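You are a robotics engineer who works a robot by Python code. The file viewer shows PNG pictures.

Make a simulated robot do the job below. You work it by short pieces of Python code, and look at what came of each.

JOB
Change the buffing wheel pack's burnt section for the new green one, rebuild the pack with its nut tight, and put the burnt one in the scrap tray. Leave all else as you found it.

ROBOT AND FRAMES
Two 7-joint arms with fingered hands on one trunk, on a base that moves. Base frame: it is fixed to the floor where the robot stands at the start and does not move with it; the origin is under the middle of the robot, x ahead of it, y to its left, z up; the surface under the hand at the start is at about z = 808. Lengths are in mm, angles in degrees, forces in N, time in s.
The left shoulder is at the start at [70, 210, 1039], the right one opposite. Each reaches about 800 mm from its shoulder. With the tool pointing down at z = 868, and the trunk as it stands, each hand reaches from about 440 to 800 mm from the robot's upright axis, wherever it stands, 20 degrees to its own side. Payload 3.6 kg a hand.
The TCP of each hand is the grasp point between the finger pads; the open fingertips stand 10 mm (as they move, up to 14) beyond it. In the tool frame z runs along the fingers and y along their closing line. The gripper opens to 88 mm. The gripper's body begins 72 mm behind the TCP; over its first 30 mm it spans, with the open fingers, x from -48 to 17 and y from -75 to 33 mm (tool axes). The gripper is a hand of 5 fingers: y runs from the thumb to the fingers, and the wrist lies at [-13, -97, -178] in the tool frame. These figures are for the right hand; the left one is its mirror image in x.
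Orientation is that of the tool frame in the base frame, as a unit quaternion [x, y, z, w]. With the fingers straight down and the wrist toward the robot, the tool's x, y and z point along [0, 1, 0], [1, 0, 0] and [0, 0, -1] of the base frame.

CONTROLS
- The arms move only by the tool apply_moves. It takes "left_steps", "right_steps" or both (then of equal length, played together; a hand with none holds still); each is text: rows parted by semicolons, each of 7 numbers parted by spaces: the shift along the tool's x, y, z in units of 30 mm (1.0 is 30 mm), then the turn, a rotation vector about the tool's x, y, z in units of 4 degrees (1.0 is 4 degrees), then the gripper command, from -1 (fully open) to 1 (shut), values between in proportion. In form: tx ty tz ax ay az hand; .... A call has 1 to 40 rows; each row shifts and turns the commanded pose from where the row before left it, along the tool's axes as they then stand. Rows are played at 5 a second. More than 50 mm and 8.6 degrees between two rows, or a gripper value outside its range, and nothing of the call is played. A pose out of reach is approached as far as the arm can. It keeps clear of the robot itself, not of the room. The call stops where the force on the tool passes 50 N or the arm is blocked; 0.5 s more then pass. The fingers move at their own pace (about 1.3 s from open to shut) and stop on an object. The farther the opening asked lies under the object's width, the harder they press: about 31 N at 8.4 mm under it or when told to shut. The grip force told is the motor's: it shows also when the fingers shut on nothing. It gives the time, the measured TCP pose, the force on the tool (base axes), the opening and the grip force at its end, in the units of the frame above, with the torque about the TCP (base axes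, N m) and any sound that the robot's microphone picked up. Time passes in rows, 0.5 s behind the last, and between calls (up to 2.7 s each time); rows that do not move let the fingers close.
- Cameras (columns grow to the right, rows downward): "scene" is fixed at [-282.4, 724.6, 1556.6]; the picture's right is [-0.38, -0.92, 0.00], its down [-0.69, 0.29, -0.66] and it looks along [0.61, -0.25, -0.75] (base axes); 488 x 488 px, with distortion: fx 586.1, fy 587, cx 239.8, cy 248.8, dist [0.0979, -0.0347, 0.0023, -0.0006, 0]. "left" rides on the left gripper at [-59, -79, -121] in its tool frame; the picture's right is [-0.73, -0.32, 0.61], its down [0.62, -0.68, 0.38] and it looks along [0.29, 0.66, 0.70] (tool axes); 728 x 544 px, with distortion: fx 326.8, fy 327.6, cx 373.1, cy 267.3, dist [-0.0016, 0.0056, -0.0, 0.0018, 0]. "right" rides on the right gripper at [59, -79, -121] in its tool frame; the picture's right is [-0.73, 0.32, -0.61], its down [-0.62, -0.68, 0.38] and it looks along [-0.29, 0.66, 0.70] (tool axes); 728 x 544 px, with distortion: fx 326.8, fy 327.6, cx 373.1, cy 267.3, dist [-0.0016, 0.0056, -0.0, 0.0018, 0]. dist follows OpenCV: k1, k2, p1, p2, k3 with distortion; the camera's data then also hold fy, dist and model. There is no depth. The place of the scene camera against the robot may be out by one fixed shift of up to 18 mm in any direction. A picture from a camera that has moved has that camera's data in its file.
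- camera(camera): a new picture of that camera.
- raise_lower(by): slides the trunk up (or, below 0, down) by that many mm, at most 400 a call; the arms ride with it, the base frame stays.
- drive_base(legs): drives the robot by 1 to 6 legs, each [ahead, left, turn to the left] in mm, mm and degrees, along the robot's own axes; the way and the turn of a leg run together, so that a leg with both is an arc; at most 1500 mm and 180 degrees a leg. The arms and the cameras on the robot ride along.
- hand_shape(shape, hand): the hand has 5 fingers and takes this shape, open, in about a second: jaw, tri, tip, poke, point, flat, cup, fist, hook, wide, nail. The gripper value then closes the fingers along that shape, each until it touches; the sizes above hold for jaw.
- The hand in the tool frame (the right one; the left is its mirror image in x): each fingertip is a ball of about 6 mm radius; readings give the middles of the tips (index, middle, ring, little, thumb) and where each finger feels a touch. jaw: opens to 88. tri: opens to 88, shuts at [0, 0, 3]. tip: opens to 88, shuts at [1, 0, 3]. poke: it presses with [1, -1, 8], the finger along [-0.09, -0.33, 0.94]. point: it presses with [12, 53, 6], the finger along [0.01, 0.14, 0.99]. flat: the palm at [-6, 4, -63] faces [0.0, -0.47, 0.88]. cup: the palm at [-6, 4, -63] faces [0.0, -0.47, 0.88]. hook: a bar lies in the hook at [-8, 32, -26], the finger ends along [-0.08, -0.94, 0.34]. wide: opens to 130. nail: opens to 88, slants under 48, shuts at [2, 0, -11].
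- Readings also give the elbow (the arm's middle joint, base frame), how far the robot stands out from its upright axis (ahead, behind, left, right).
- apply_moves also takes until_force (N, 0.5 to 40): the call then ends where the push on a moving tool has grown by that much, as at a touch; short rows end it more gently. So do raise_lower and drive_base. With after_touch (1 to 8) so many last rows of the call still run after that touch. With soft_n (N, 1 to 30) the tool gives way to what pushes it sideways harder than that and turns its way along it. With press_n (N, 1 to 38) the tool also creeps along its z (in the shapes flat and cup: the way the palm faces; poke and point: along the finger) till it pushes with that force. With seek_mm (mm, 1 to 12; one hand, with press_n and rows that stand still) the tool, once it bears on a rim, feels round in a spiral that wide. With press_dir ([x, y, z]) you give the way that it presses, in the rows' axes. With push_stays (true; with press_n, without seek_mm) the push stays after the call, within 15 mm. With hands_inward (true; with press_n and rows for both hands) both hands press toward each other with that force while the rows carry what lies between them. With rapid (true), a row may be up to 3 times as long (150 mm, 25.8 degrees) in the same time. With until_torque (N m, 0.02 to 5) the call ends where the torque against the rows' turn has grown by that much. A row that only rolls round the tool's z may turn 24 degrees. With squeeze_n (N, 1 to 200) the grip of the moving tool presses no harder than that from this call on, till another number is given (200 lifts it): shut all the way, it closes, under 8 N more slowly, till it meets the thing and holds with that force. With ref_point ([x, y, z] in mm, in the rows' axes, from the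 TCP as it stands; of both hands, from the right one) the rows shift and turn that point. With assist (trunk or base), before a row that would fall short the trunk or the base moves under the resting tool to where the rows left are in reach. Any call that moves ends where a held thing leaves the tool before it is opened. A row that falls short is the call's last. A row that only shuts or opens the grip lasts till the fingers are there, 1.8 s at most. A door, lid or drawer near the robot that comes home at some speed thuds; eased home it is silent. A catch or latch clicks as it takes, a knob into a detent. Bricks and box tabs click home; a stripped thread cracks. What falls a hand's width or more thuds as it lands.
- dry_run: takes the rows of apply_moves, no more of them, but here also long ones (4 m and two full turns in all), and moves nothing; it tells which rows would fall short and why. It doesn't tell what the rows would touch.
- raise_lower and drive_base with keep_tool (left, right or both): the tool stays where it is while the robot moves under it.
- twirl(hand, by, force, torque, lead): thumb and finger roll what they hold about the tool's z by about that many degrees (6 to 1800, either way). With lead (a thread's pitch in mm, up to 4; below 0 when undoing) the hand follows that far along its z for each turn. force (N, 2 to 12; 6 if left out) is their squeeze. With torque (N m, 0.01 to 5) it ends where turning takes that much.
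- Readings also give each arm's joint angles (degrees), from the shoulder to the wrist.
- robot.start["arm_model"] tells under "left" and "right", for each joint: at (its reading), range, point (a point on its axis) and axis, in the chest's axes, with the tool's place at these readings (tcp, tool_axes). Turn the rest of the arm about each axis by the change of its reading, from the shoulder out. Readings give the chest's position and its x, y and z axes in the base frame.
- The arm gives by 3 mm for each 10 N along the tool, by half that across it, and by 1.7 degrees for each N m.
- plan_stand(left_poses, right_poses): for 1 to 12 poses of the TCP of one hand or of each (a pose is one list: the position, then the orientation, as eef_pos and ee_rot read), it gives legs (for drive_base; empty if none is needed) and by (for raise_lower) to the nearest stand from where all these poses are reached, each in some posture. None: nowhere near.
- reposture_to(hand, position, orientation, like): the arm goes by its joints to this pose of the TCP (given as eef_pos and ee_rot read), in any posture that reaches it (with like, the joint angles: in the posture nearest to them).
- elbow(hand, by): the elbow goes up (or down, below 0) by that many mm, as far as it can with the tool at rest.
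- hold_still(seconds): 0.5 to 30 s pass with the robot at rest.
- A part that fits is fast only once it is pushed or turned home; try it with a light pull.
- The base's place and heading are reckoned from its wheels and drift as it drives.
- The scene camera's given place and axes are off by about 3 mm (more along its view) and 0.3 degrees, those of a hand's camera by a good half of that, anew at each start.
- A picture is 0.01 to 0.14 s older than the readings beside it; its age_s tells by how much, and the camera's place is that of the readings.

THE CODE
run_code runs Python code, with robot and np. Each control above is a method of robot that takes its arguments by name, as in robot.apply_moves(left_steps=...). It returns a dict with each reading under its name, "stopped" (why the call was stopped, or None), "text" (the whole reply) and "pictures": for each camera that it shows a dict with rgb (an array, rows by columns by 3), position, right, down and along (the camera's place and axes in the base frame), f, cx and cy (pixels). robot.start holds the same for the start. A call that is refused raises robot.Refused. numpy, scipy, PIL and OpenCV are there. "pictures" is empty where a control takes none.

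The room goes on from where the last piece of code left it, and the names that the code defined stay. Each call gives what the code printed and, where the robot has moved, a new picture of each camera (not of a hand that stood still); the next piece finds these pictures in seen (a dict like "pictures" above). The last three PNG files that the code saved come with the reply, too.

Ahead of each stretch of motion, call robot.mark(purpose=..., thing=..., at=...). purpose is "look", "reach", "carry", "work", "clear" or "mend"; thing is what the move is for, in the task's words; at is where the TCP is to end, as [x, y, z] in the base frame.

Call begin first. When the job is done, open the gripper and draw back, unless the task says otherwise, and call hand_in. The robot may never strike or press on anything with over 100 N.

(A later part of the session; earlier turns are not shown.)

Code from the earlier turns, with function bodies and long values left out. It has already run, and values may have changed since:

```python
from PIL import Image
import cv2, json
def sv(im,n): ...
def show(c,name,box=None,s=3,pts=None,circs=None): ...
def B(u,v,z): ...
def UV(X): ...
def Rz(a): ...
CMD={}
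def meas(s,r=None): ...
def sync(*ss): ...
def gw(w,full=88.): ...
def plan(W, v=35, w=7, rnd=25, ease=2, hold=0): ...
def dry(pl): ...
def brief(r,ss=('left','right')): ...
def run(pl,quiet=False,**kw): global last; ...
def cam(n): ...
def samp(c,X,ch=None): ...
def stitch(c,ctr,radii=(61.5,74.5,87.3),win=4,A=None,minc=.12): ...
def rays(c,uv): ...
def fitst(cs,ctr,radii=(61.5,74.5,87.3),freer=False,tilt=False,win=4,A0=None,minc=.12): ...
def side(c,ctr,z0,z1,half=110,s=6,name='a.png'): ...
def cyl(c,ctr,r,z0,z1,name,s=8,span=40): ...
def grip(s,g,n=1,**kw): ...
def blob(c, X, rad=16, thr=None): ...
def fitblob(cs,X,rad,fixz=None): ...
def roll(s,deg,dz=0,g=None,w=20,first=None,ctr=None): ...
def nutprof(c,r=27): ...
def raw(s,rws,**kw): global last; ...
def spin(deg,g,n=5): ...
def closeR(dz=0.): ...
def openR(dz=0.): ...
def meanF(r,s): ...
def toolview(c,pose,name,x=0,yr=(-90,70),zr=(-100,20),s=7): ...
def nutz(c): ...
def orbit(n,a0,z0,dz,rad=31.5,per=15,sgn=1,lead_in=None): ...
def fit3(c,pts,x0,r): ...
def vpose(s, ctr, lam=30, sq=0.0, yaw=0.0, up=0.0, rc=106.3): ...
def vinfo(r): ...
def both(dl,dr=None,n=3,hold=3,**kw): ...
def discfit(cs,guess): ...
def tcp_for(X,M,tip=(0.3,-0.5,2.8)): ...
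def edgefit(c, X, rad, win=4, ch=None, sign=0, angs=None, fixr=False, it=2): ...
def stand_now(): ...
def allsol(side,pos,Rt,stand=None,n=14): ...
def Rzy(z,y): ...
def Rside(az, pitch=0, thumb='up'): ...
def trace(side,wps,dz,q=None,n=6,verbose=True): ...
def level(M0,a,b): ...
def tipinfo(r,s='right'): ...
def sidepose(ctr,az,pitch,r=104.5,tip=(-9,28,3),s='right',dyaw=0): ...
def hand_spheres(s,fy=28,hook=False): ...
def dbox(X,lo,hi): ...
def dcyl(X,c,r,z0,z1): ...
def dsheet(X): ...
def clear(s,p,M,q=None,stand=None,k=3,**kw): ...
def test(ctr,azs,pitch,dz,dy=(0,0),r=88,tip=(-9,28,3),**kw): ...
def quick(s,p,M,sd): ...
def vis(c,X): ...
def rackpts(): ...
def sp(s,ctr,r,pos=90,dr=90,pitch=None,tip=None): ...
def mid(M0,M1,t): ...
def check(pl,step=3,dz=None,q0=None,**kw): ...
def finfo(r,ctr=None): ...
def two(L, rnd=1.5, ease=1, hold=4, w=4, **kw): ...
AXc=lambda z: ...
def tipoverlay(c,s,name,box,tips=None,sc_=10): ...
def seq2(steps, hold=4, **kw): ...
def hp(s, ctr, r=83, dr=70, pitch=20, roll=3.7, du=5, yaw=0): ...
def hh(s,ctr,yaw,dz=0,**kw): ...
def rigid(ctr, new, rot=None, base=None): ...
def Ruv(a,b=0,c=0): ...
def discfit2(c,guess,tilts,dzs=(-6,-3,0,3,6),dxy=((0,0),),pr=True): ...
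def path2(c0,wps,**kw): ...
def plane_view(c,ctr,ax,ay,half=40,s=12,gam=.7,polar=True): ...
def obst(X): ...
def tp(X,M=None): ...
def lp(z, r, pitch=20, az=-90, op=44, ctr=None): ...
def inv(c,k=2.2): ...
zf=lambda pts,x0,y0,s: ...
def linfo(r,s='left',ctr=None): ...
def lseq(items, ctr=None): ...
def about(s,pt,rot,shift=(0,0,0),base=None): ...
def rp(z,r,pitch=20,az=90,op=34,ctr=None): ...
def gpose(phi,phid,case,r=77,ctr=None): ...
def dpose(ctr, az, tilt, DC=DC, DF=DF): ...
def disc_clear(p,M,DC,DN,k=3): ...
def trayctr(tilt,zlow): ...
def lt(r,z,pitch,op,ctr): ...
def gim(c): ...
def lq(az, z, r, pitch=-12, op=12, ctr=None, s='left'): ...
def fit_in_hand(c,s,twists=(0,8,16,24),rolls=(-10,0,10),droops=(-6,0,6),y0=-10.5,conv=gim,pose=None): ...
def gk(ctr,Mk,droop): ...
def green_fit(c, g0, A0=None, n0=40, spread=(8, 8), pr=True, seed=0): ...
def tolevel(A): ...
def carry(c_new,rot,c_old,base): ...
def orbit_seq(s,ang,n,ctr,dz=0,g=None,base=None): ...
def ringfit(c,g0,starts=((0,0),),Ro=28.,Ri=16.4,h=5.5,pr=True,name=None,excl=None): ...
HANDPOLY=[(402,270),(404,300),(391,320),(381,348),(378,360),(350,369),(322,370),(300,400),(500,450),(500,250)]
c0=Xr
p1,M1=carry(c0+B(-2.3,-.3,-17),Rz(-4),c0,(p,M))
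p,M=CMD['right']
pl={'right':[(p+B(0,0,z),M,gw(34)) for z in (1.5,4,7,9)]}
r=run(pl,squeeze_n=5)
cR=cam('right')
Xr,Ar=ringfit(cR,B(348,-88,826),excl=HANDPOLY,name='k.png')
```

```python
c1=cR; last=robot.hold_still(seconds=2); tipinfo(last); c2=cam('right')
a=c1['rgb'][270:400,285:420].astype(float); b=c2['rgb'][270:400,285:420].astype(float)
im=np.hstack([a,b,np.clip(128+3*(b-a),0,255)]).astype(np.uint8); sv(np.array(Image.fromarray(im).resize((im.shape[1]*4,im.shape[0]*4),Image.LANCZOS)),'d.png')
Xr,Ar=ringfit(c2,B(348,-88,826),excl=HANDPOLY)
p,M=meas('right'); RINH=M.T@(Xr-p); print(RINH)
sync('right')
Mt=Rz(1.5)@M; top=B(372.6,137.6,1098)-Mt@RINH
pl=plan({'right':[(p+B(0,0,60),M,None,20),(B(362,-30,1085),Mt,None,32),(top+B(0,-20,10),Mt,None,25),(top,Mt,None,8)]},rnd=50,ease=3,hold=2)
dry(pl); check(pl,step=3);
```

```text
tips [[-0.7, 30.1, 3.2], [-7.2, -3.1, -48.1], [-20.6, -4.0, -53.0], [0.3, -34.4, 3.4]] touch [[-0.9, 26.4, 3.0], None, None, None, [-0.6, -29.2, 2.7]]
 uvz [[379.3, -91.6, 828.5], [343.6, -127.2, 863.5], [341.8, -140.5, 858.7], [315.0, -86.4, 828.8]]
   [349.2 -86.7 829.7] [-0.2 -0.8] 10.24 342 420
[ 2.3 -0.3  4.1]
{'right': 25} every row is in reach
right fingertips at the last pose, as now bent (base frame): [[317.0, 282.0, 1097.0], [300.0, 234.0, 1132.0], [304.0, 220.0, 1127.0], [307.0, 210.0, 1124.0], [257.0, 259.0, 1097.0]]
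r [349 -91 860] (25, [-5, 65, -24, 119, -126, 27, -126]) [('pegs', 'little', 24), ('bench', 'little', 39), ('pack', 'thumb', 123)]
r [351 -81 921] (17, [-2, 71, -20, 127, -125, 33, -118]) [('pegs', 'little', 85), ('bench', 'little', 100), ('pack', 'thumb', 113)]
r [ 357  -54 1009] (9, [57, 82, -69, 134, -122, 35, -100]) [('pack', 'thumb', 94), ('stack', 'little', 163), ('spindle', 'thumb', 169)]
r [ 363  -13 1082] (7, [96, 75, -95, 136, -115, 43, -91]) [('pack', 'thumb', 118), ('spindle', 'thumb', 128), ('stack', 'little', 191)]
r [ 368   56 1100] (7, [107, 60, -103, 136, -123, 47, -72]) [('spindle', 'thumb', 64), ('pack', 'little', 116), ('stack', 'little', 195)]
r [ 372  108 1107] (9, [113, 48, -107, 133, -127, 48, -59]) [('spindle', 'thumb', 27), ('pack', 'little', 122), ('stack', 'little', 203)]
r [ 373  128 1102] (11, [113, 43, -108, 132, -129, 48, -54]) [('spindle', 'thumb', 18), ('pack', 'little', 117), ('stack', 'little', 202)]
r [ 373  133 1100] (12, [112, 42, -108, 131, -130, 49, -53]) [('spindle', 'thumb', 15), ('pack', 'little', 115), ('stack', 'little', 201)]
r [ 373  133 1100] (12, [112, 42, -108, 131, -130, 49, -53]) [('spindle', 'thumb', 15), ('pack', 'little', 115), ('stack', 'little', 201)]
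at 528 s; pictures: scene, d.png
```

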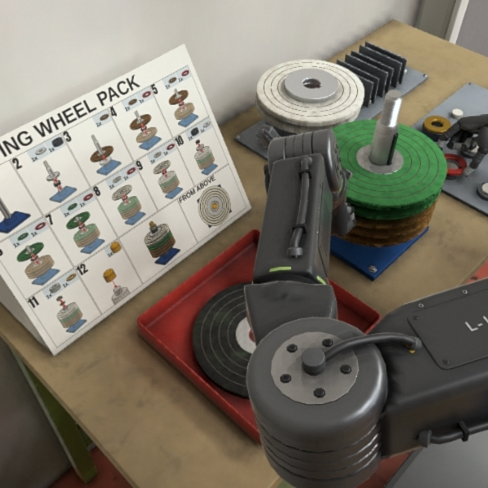

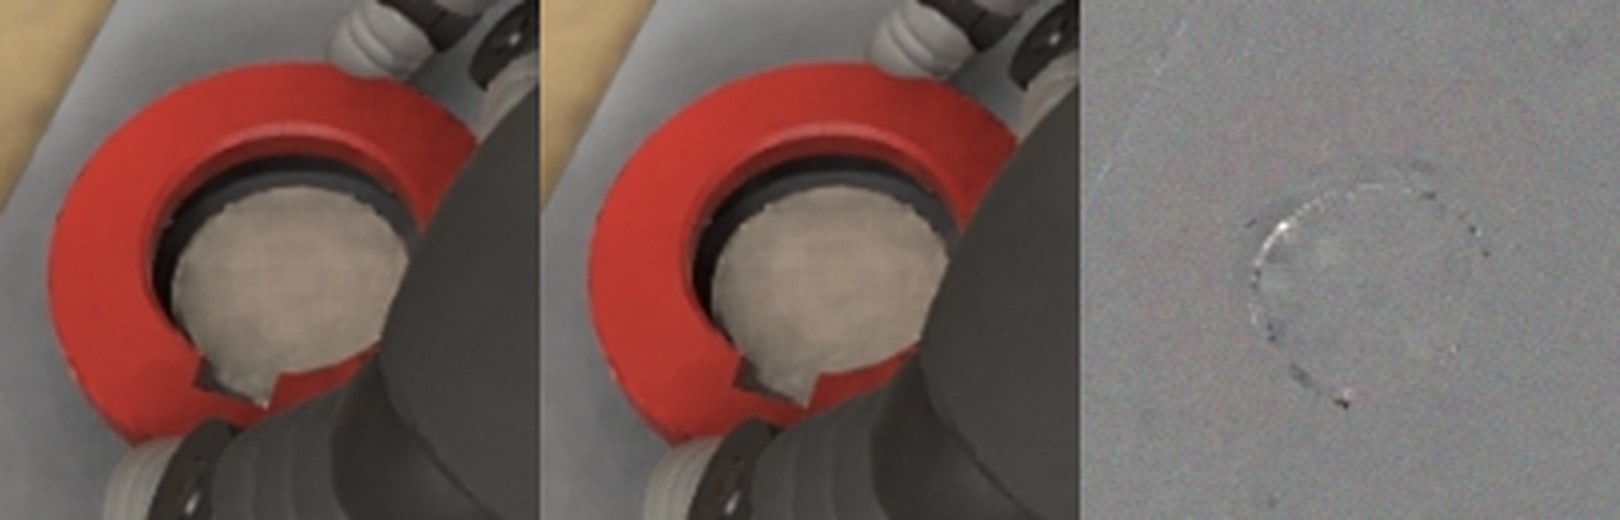

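```python
top=B(372.6,137.6,1092)-Mt@RINH
pl=plan({'right':[(p+B(0,0,60),M,None,18),(B(362,-30,1080),Mt,None,28),(top+B(0,-25,12),Mt,None,24),(top,Mt,None,8)]},rnd=50,ease=3,hold=2)
robot.mark(purpose='carry',thing='red spacer ring',at=top.round().tolist())
r=run(pl); tipinfo(r)
cR=cam('right'); p,M=meas('right'); Xr,Ar=ringfit(cR,p+M@RINH,excl=HANDPOLY,name='k.png')
show(cR,'r.png',box=(250,220,450,430),s=5,circs=[(*B(373,137.6,0)[:2],1078,9.5)])
cS=cam('scene'); show(cS,'s.png',box=(355,55,445,145),s=10)
```

```text
right uvz [ 371.6  134.3 1092.3] err [-1.1  1.1 -1.3] [-0.2 -0.   0.3] F [0.3 0.9 0.6] T [0.01, -0.01, -0.02] w 52.8 gf 5.4 q [75.5, 42.0, -70.0, 132.3, -131.7, 70.4, -73.8] elb [ 233.2 -267.2 1150.2]
t 533.1 chest [ -78.6  128.  1199.1] stopped None ['left_mean force: [0.01, -0.38, 0.09]', 'right_mean force: [0.22, -0.06, 0.34]', 'right_touch: [[0.4, 26.2, 3.2], -, -, -, [-0.7, -29.0, 2.9]]', "right joints allow a turn about the tool's z of: [360.0, -50.0]", 'stops so far: 1']
tips [[-0.7, 30.1, 3.2], [-6.7, -2.1, -48.1], [-20.6, -4.0, -53.0], [0.3, -34.4, 3.4]] touch [[0.4, 26.2, 3.2], None, None, None, [-0.7, -29.0, 2.9]]
 uvz [[401.7, 134.7, 1089.5], [368.2, 98.4, 1124.9], [365.8, 84.7, 1119.8], [337.3, 137.9, 1089.8]]
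   [ 370.8  136.3 1088.8] [-1.7 -0. ] 16.08 258 427
at 533 s; pictures: scene, right, k.png, r.png, s.png
```

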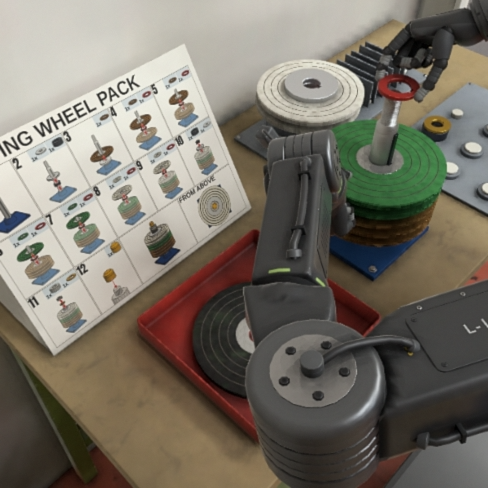

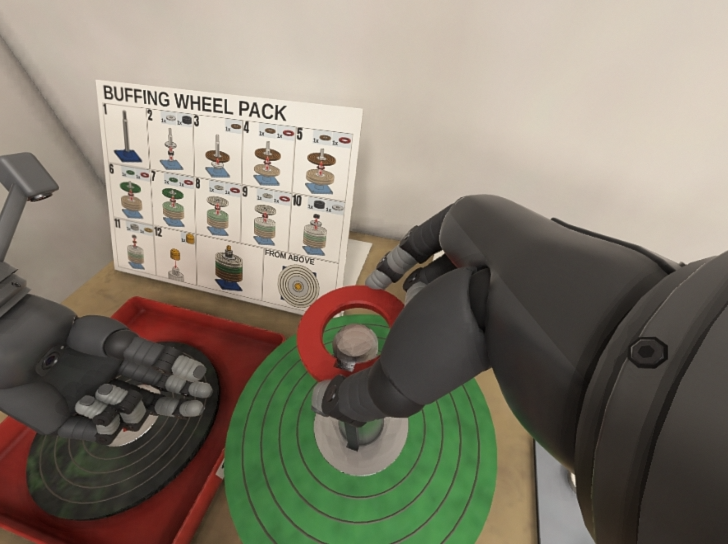

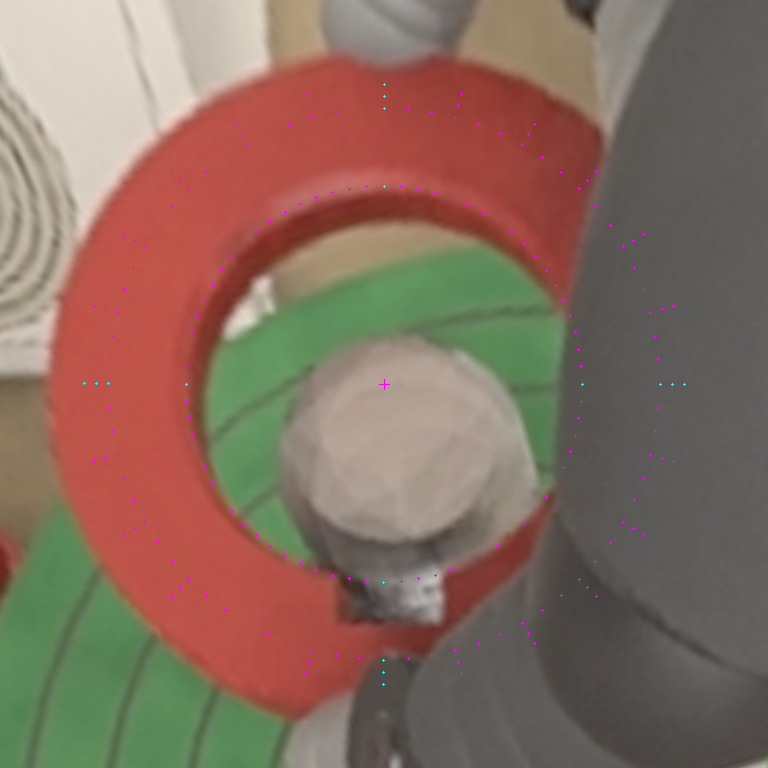

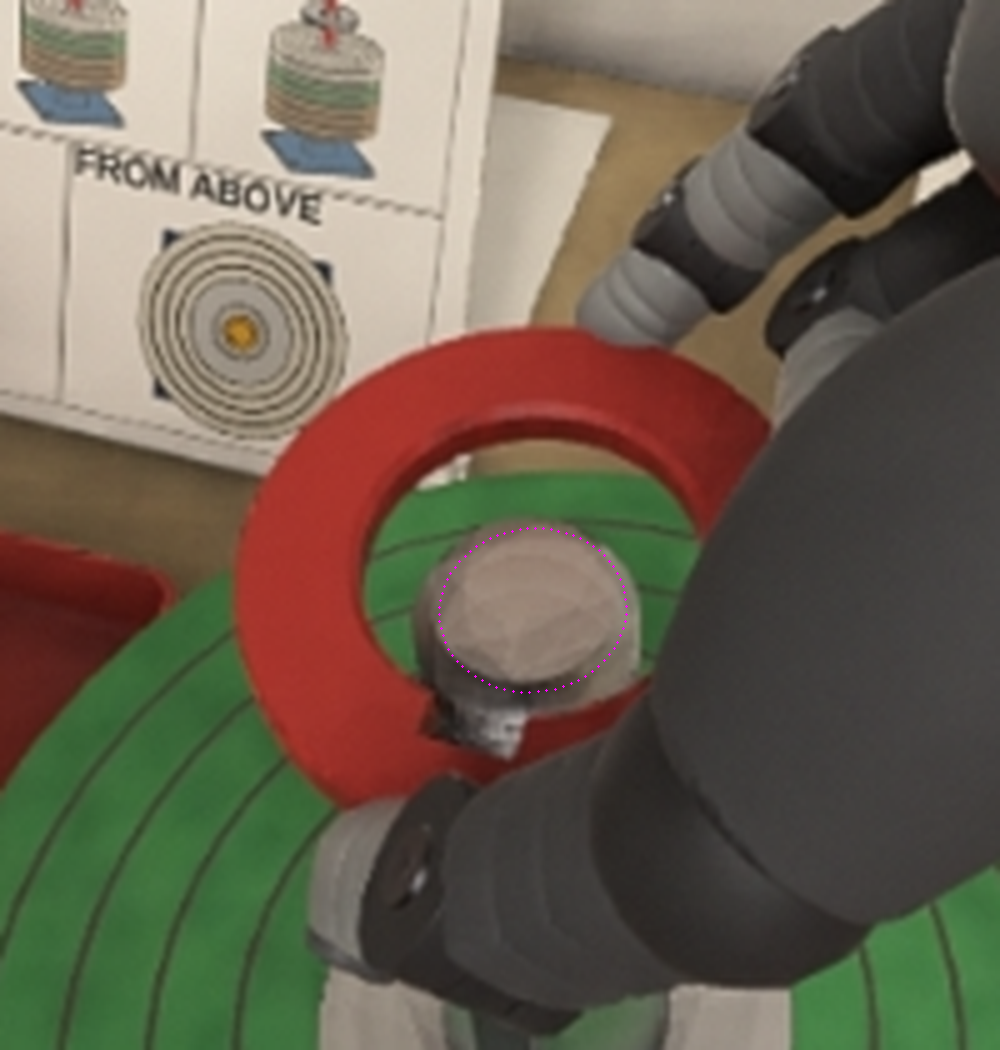

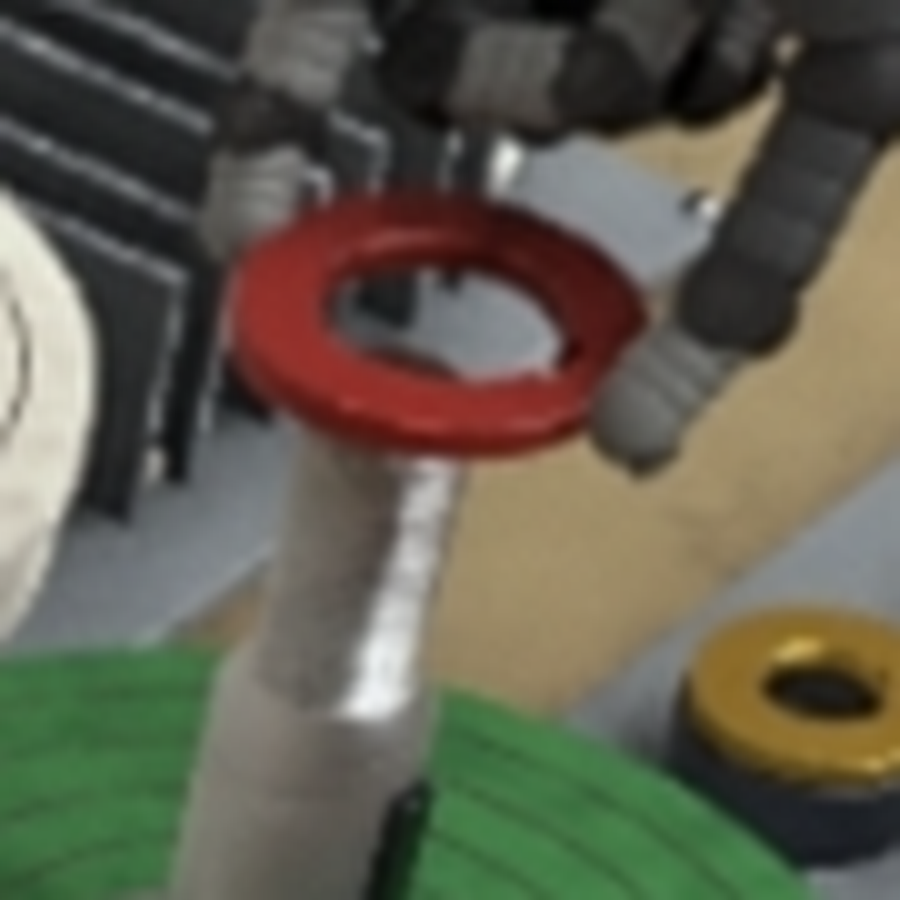

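```python
sync('right'); p,M=CMD['right']
p1=p+B(1.8,.4,-8); p2=p+B(1.8,.4,-54)
robot.mark(purpose='carry',thing='red spacer ring',at=p2.round().tolist())
r=run(plan({'right':[(p1,M,None,5),(p2,M,None,11)]},rnd=3,ease=2,hold=2)); tipinfo(r)
cR=cam('right'); cL=cam('left'); p,M=meas('right'); Xr,Ar=ringfit(cR,p+M@RINH,excl=HANDPOLY)
show(cR,'r.png',box=(250,220,450,430),s=5)
show(cL,'l.png',box=(440,370,640,544),s=6)
```

```text
right uvz [ 374.2  135.  1039.8] err [0.8 0.3 1.5] [-0. -0. -0.] F [-0.2  0.4 -0.1] T [0.01, -0.02, 0.02] w 52.8 gf 4.8 q [68.5, 42.6, -73.9, 131.6, -141.0, 66.1, -73.4] elb [ 219.8 -271.  1119.6]
t 535.4 chest [ -78.7  127.9 1199.1] stopped None ['left_mean force: [-0.02, -0.13, -0.15]', 'right_mean force: [0.2, 0.12, 0.03]', 'right_touch: [[0.2, 26.3, 4.0], -, -, -, [-0.5, -29.4, 3.1]]', "right joints allow a turn about the tool's z of: [360.0, -170.0]", 'stops so far: 1']
tips [[-0.7, 30.1, 3.2], [-6.7, -2.1, -48.1], [-20.6, -4.0, -53.0], [0.3, -34.4, 3.4]] touch [[0.2, 26.3, 4.0], None, None, None, [-0.5, -29.4, 3.1]]
 uvz [[404.3, 135.5, 1037.0], [370.8, 99.2, 1072.4], [368.4, 85.4, 1067.3], [339.9, 138.6, 1037.3]]
   [ 377.8  141.5 1025.1] [  1.6 -11.3] 10.82 199 262
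at 535 s; pictures: scene, right, r.png, l.png
```

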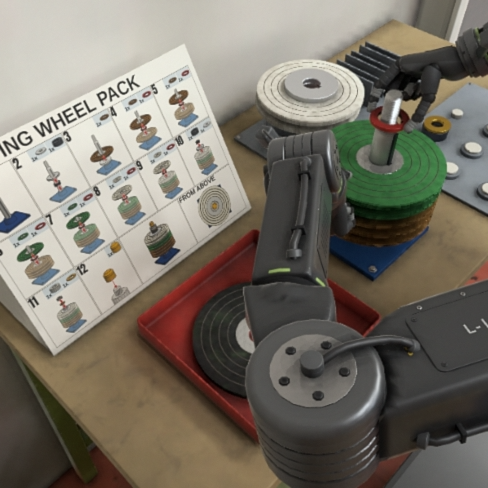

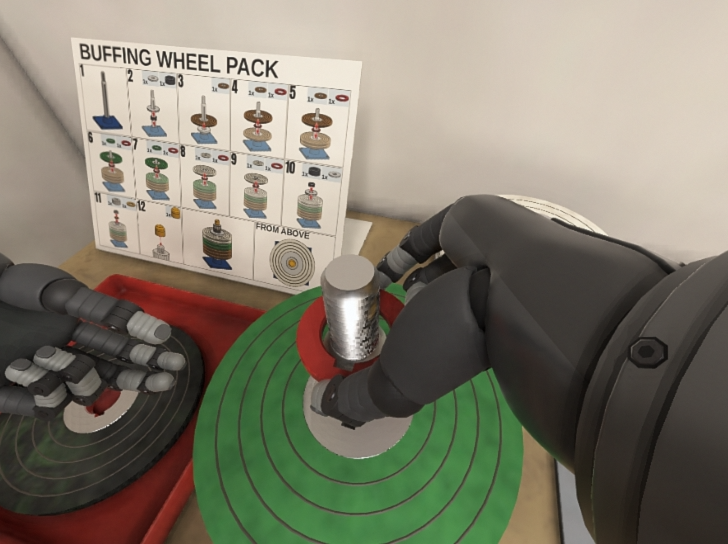

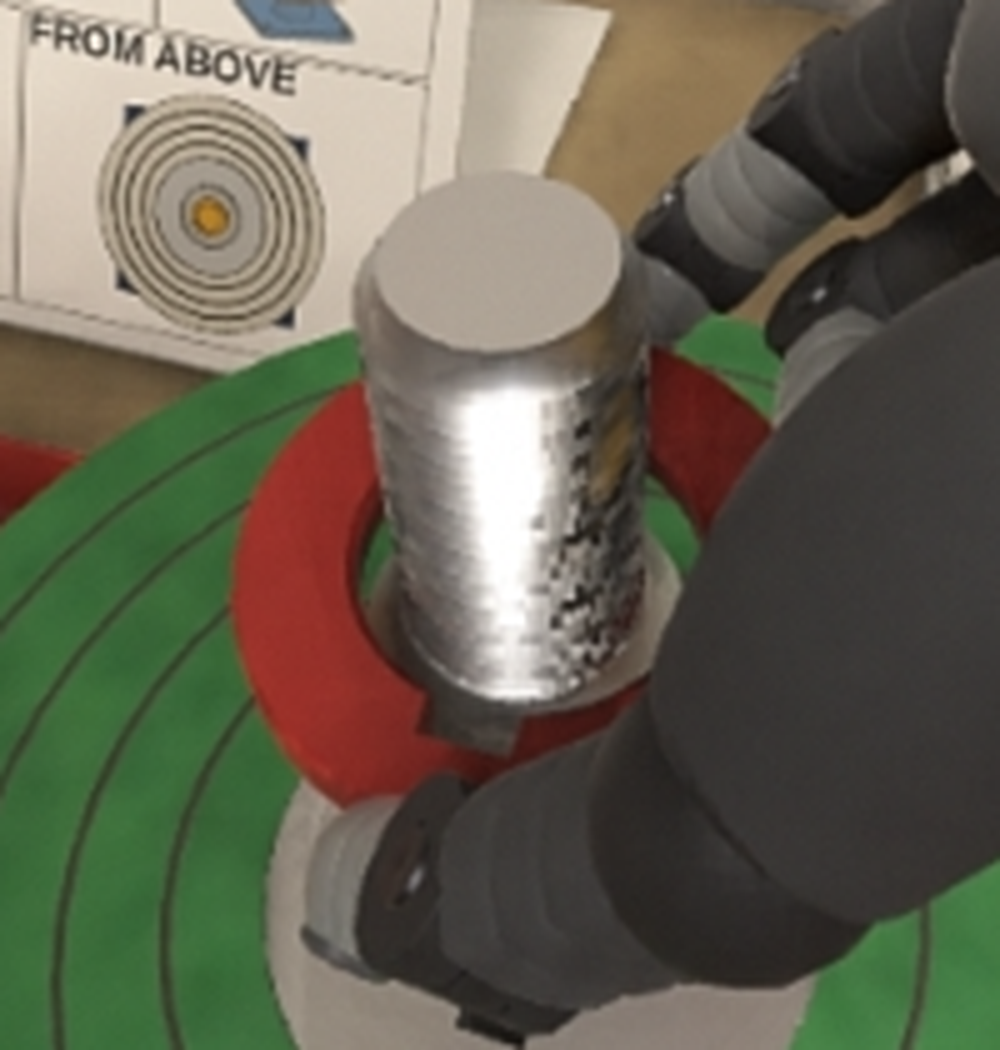

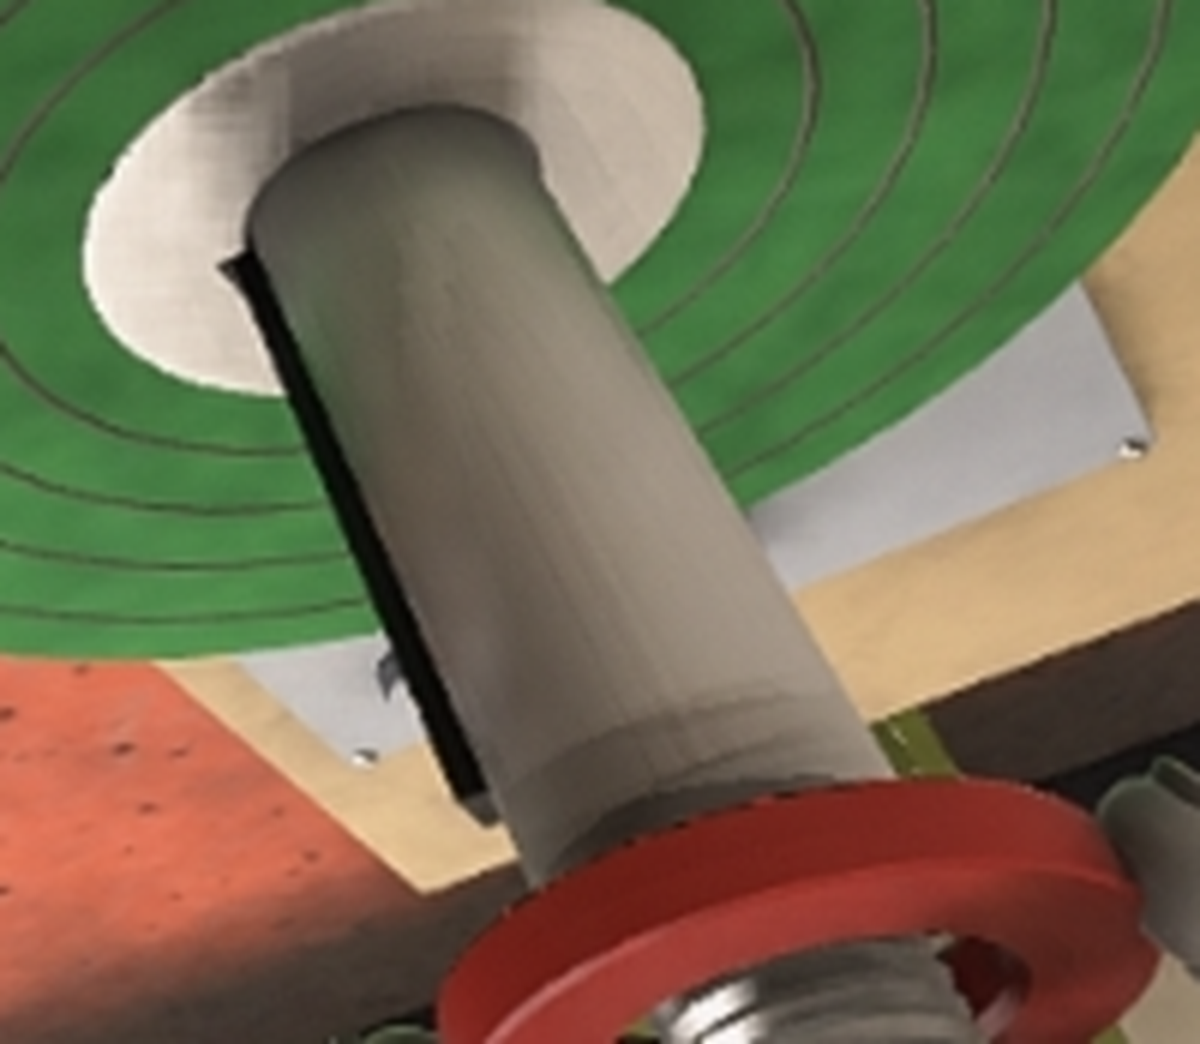

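```python
def bearing(c,uv):
    d=UV(rays(c,np.array(uv,float))); return np.arctan2(d[:,1],d[:,0])
def P_(pts,box,s): return [((x+.5)/s-.5+box[0],(y+.5)/s-.5+box[1]) for x,y in pts]
def redspan(c,g,w=60):
    im=c['rgb'].astype(float); red=(im[...,0]-np.maximum(im[...,1],im[...,2]))/(im.sum(2)/3+25); S=4
    m=(cv2.resize(red,None,fx=S,fy=S,interpolation=cv2.INTER_CUBIC)>.5); ys,xs=np.nonzero(m); uv=(np.c_[xs,ys]+.5)/S-.5
    d=rays(c,uv); X=c['position']+d*((g[2]-c['position'][2])/d[:,2])[:,None]; k=np.linalg.norm(X-g,axis=1)<w
    b=np.arctan2(UV(d[k])[:,1],UV(d[k])[:,0]); return np.percentile(b,[.01,99.99])
g=B(374,138,1037)
dist=np.linalg.norm((g-cL['position'])[:2])
sp_=redspan(cL,g,45); print('ring',np.degrees(sp_),dist*np.sin((sp_[1]-sp_[0])/2))
bl=bearing(cL,P_([(400,520),(528,880),(600,280),(880,770)],(440,370),6)); print(np.degrees(bl))
sh=(bl[1]+bl[3])/2; print('shank r',dist*np.sin((bl[3]-bl[1])/2),'ring-shank (u+)',(sp_.mean()-sh)*dist, UV(cL['position']))
dist=np.linalg.norm((g-cR['position'])[:2]); sp_=redspan(cR,g,45)
br=bearing(cR,P_([(368,400),(392,560),(648,400),(646,560)],(250,220),5)); print(np.degrees(br),np.degrees(sp_),UV(cR['position']),dist)
th=br.mean(); print('thread r',dist*np.sin((br[:2].mean()-br[2:].mean())/2),'ring left edge to axis',dist*np.sin(sp_[1]-th))
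```

```text
ring [-104.2  -89.8] 27.8304660460931
[-100.4 -101.1  -92.8  -93. ]
shank r 15.58183654691653 ring-shank (u+) 0.07591560736897111 [ 400.7  358.1 1099.8]
[30.5 30.7 15.  14.9] [ 8.2 40.9] [ 292.7  104.7 1171.3] 87.9022495796199
thread r 11.947748152690407 ring left edge to axis 27.325757790928378
at 535 s; pictures: none, as the robot has not moved
```

```python
p,M=CMD['right']
p2=p+B(0,.6,-14)
robot.mark(purpose='carry',thing='red spacer ring',at=p2.round().tolist())
r=run(plan({'right':[(p+B(0,.6,-2),M,None,3),(p2,M,None,3)]},rnd=1,ease=1,hold=2)); tipinfo(r)
cR=cam('right'); cL=cam('left')
show(cR,'r.png',box=(280,300,400,410),s=9)
show(cL,'l.png',box=(470,430,640,544),s=7)
```

```text
right uvz [ 373.6  136.9 1023.4] err [ 0.2  1.6 -0.9] [-0. -0. -0.] F [ 0.1  0.9 -0.3] T [0.01, -0.01, -0.03] w 52.8 gf 5.0 q [66.5, 42.4, -75.1, 131.0, -143.9, 64.8, -73.2] elb [ 215.2 -269.1 1111.1]
t 537.1 chest [ -78.7  128.  1199.1] stopped None ['left_mean force: [-0.16, -0.22, -0.57]', 'right_mean force: [0.12, -0.52, -0.33]', 'right_touch: [[-0.8, 25.5, 3.9], -, -, -, [0.4, -28.6, 2.9]]', "right joints allow a turn about the tool's z of: [360.0, -160.0]", 'stops so far: 1']
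tips [[-0.7, 30.1, 3.2], [-6.7, -2.1, -48.1], [-20.6, -4.0, -53.0], [0.3, -34.4, 3.4]] touch [[-0.8, 25.5, 3.9], None, None, None, [0.4, -28.6, 2.9]]
 uvz [[403.7, 137.4, 1020.6], [370.2, 101.0, 1056.0], [367.8, 87.3, 1050.9], [339.3, 140.5, 1020.9]]
at 537 s; pictures: scene, right, r.png, l.png
```

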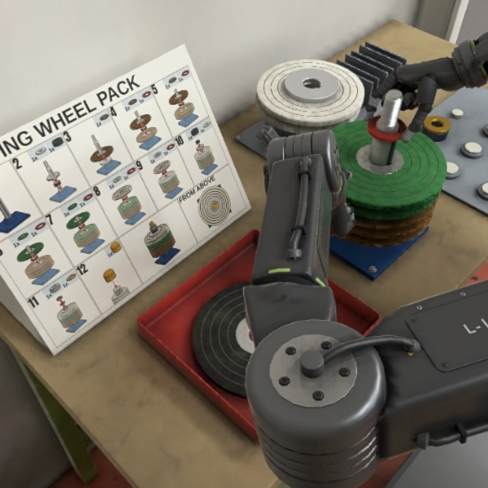

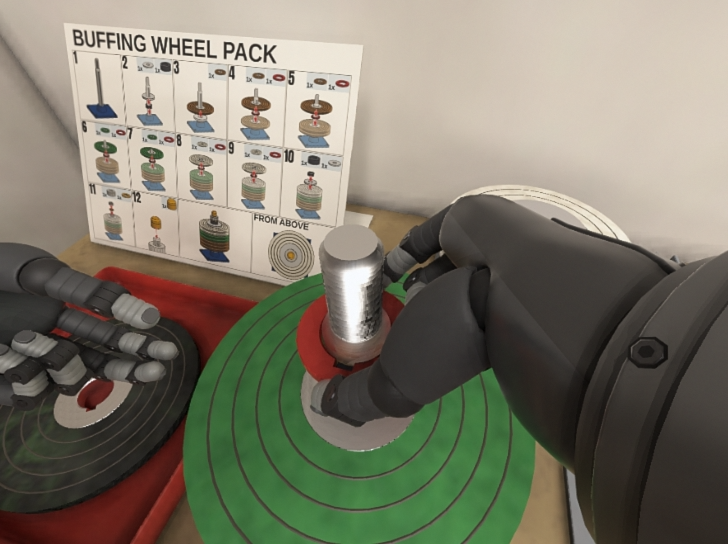

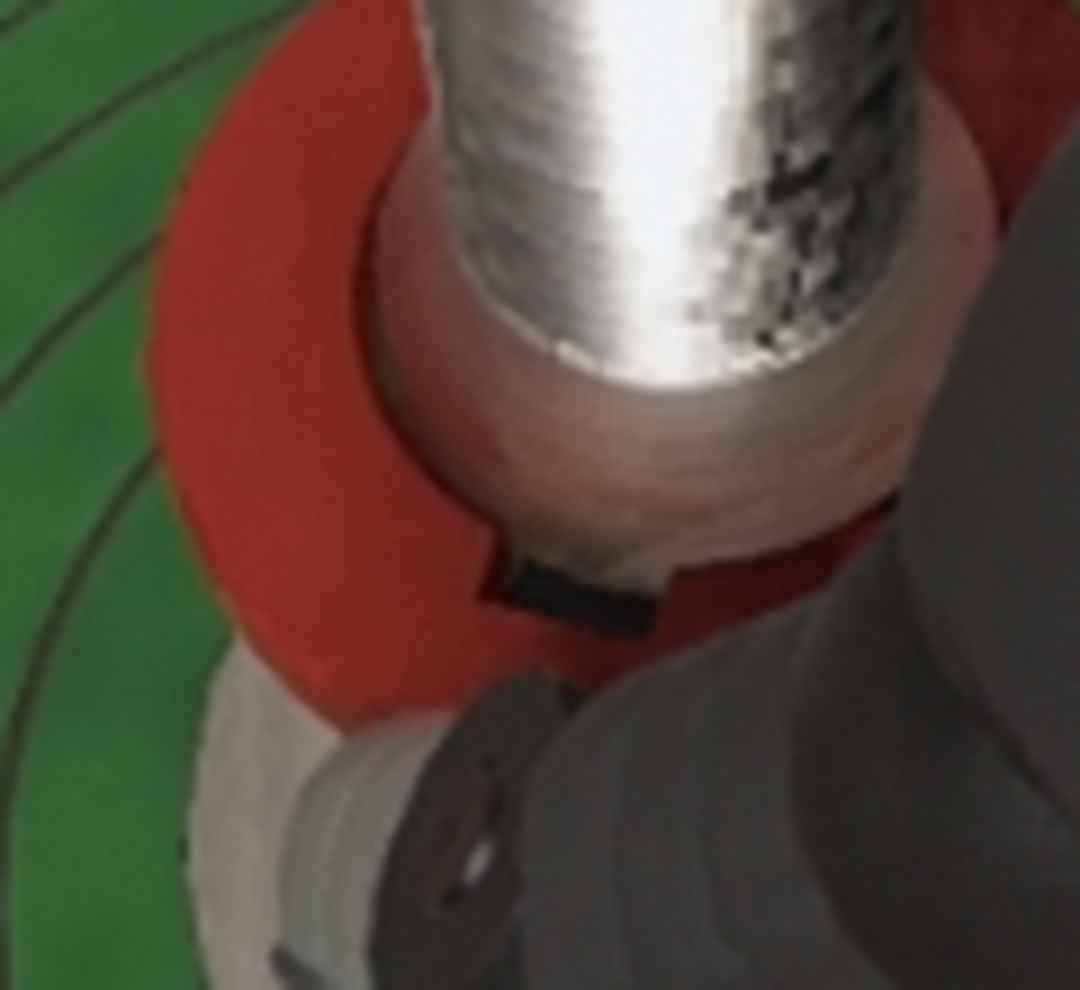

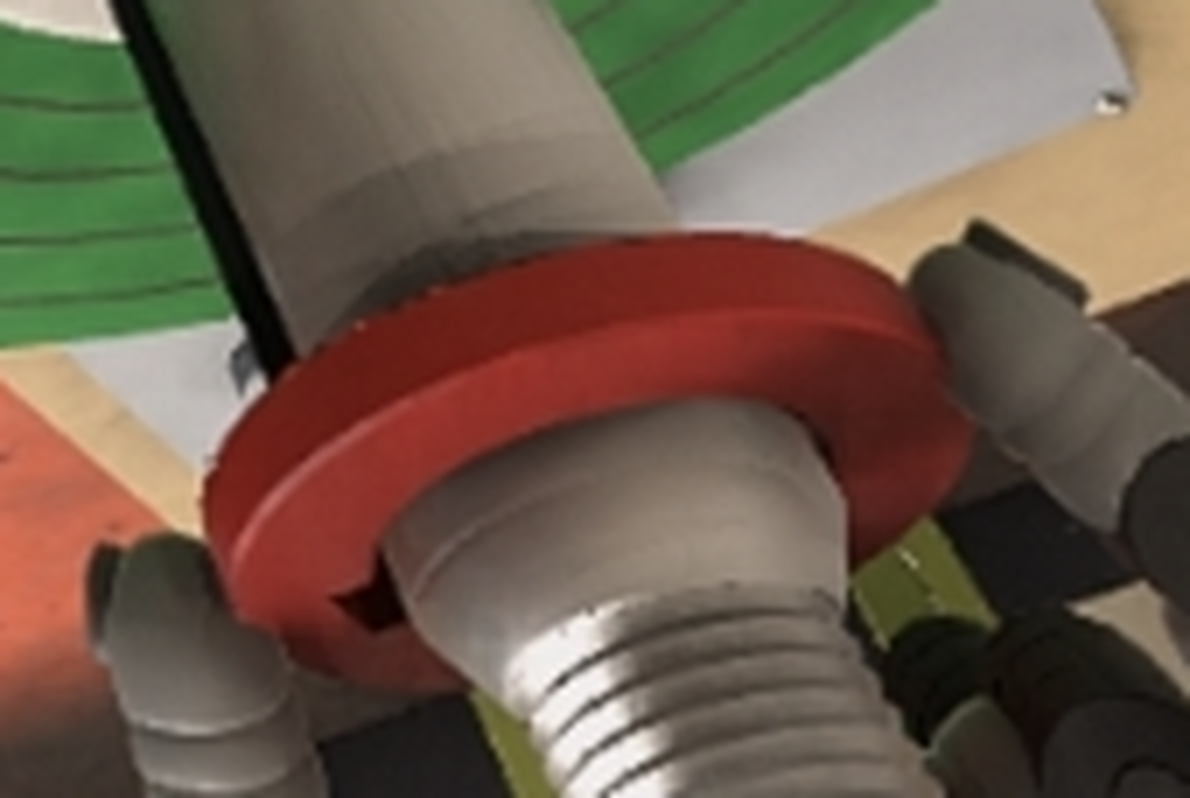

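```python
p,M=CMD['right']
p2=p+B(0,-.6,-7)
robot.mark(purpose='carry',thing='red spacer ring',at=p2.round().tolist())
r=run(plan({'right':[(p2,M,None,2)]},ease=1,hold=1)); tipinfo(r)
cR=cam('right'); cL=cam('left')
show(cR,'r.png',box=(280,300,400,410),s=9)
show(cL,'l.png',box=(470,430,640,544),s=7)
```

```text
right uvz [ 373.4  136.4 1018.8] err [-0.   1.7  1.5] [-0. -0. -0.] F [ 1.3 -0.7 -0.6] T [0.04, -0.01, 0.03] w 52.7 gf 5.1 q [65.8, 42.6, -75.4, 131.0, -144.8, 64.4, -73.1] elb [ 217.7 -271.5 1103.2]
t 538.4 chest [ -78.5  128.  1199.1] stopped None ['right_touch: [[0.1, 26.8, 3.8], -, -, -, [-0.4, -29.2, 3.1]]', "right joints allow a turn about the tool's z of: [360.0, -160.0]", 'stops so far: 1']
tips [[-0.7, 30.1, 3.2], [-6.7, -2.1, -48.1], [-20.6, -4.0, -53.0], [1.1, -34.4, 3.3]] touch [[0.1, 26.8, 3.8], None, None, None, [-0.4, -29.2, 3.1]]
 uvz [[403.5, 136.8, 1016.0], [369.9, 100.5, 1051.4], [367.6, 86.8, 1046.3], [339.1, 140.5, 1016.9]]
at 538 s; pictures: scene, right, r.png, l.png
```

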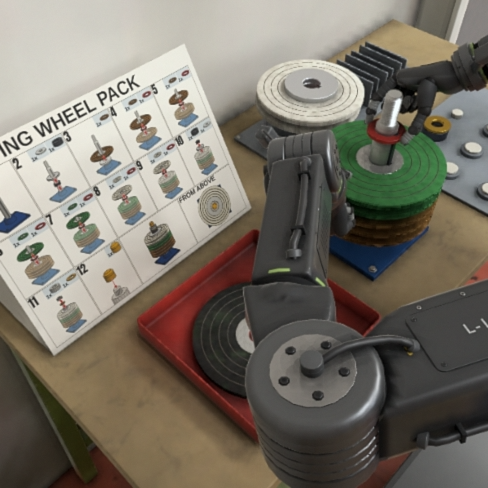

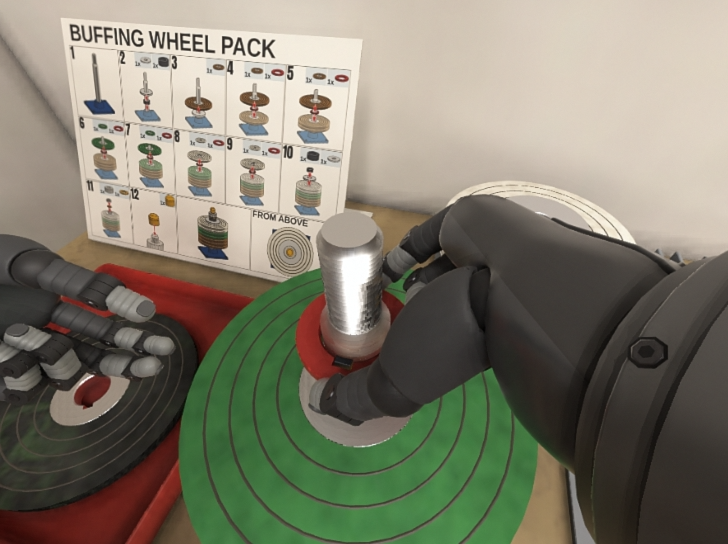

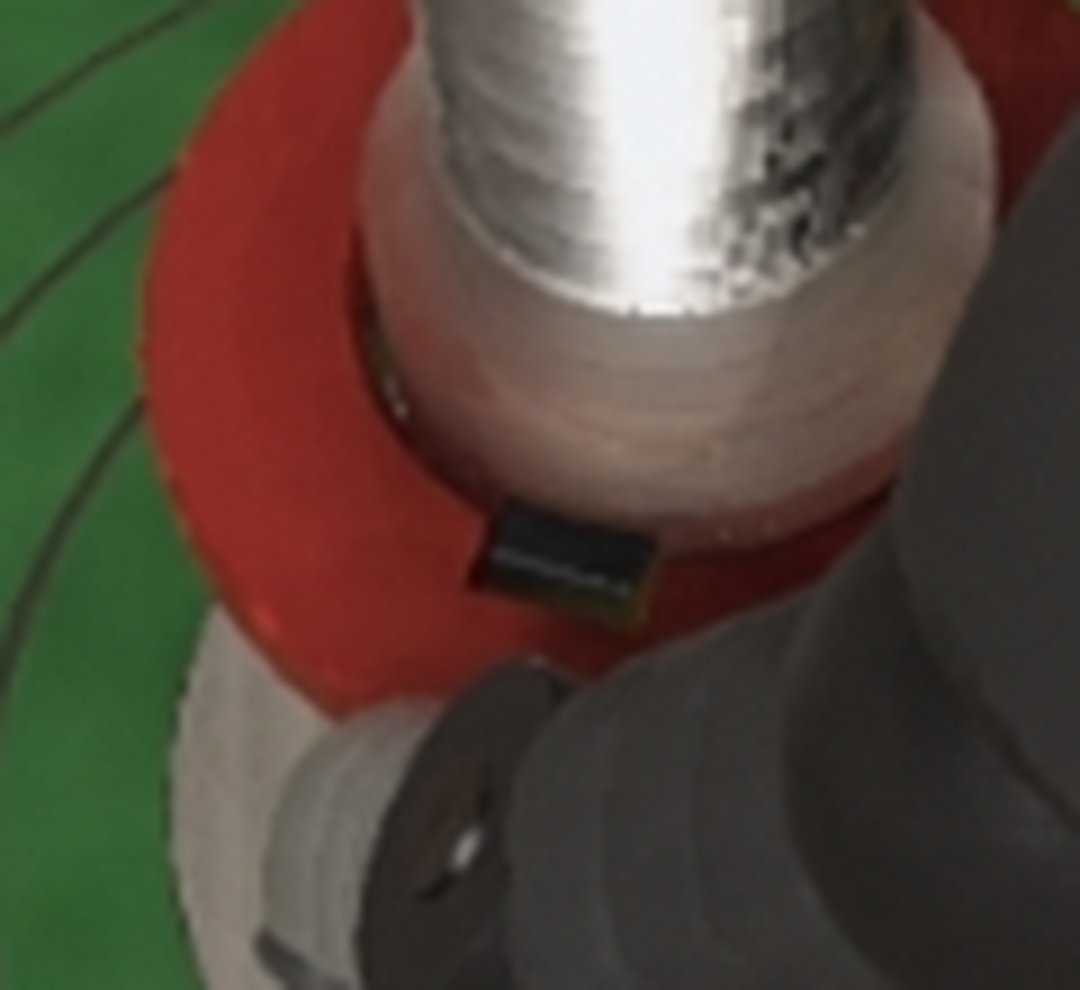

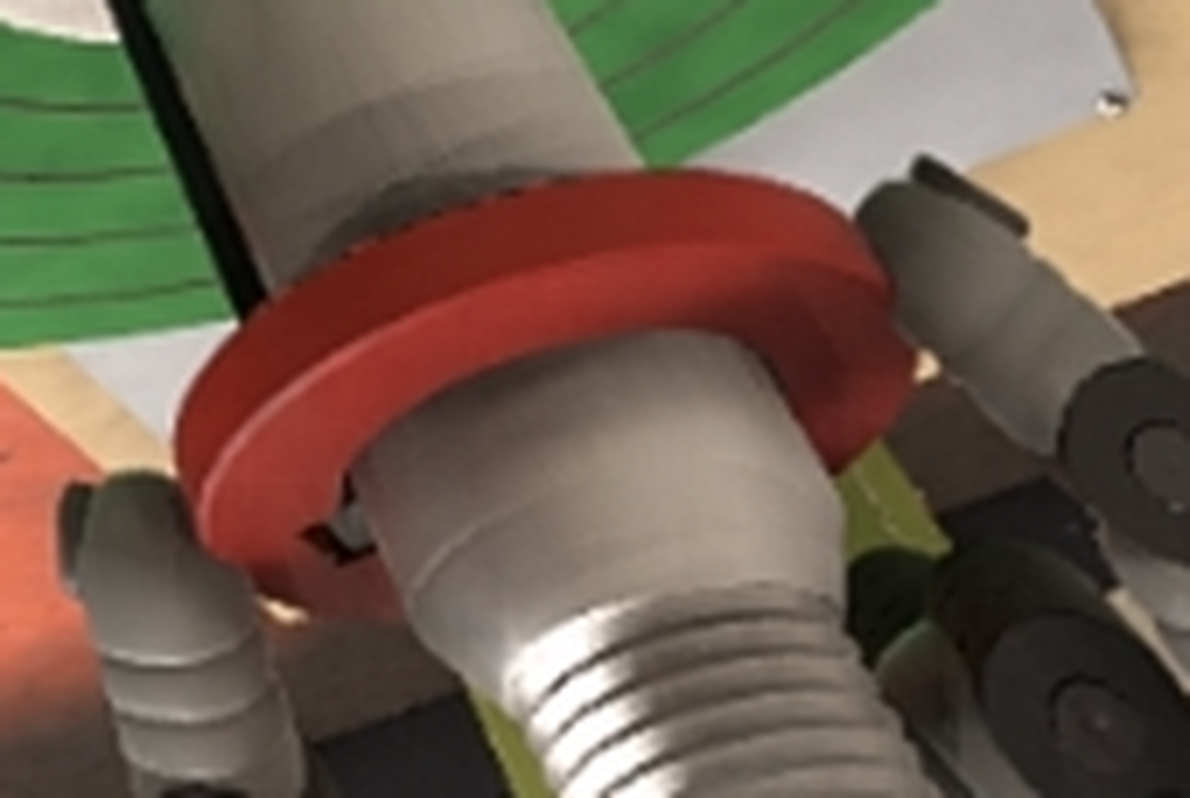

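```python
p,M=CMD['right']
p2=p+B(0,-.3,-42)
robot.mark(purpose='carry',thing='red spacer ring',at=p2.round().tolist())
pl=plan({'right':[(p2,M,None,7)]},ease=2,hold=1)
r=run(pl); tipinfo(r)
cL=cam('left'); show(cL,'l.png',box=(430,340,600,480),s=7)
```

```text
right uvz [373.5 133.3 977.8] err [ 0.1 -1.1  2.5] [-0. -0. -0.] F [0.7 1.7 0.9] T [0.02, -0.04, -0.01] w 53.7 gf 4.5 q [60.2, 43.0, -77.9, 128.9, -152.1, 60.3, -72.8] elb [ 205.  -271.8 1082.8]
t 540.7 chest [ -78.5  128.5 1199.1] stopped None ['right_touch: [[1.5, 27.3, 4.6], -, -, -, [1.1, -29.4, 2.6]]', "right joints allow a turn about the tool's z of: [360.0, -160.0]", 'stops so far: 1']
tips [[1.2, 30.9, 4.3], [-6.7, -2.1, -48.1], [-20.6, -4.0, -53.0], [1.1, -34.4, 3.3]] touch [[1.5, 27.3, 4.6], None, None, None, [1.1, -29.4, 2.6]]
 uvz [[404.5, 135.9, 975.4], [370.0, 97.4, 1010.4], [367.7, 83.7, 1005.3], [339.2, 137.4, 975.9]]
at 541 s; pictures: scene, right, l.png
```

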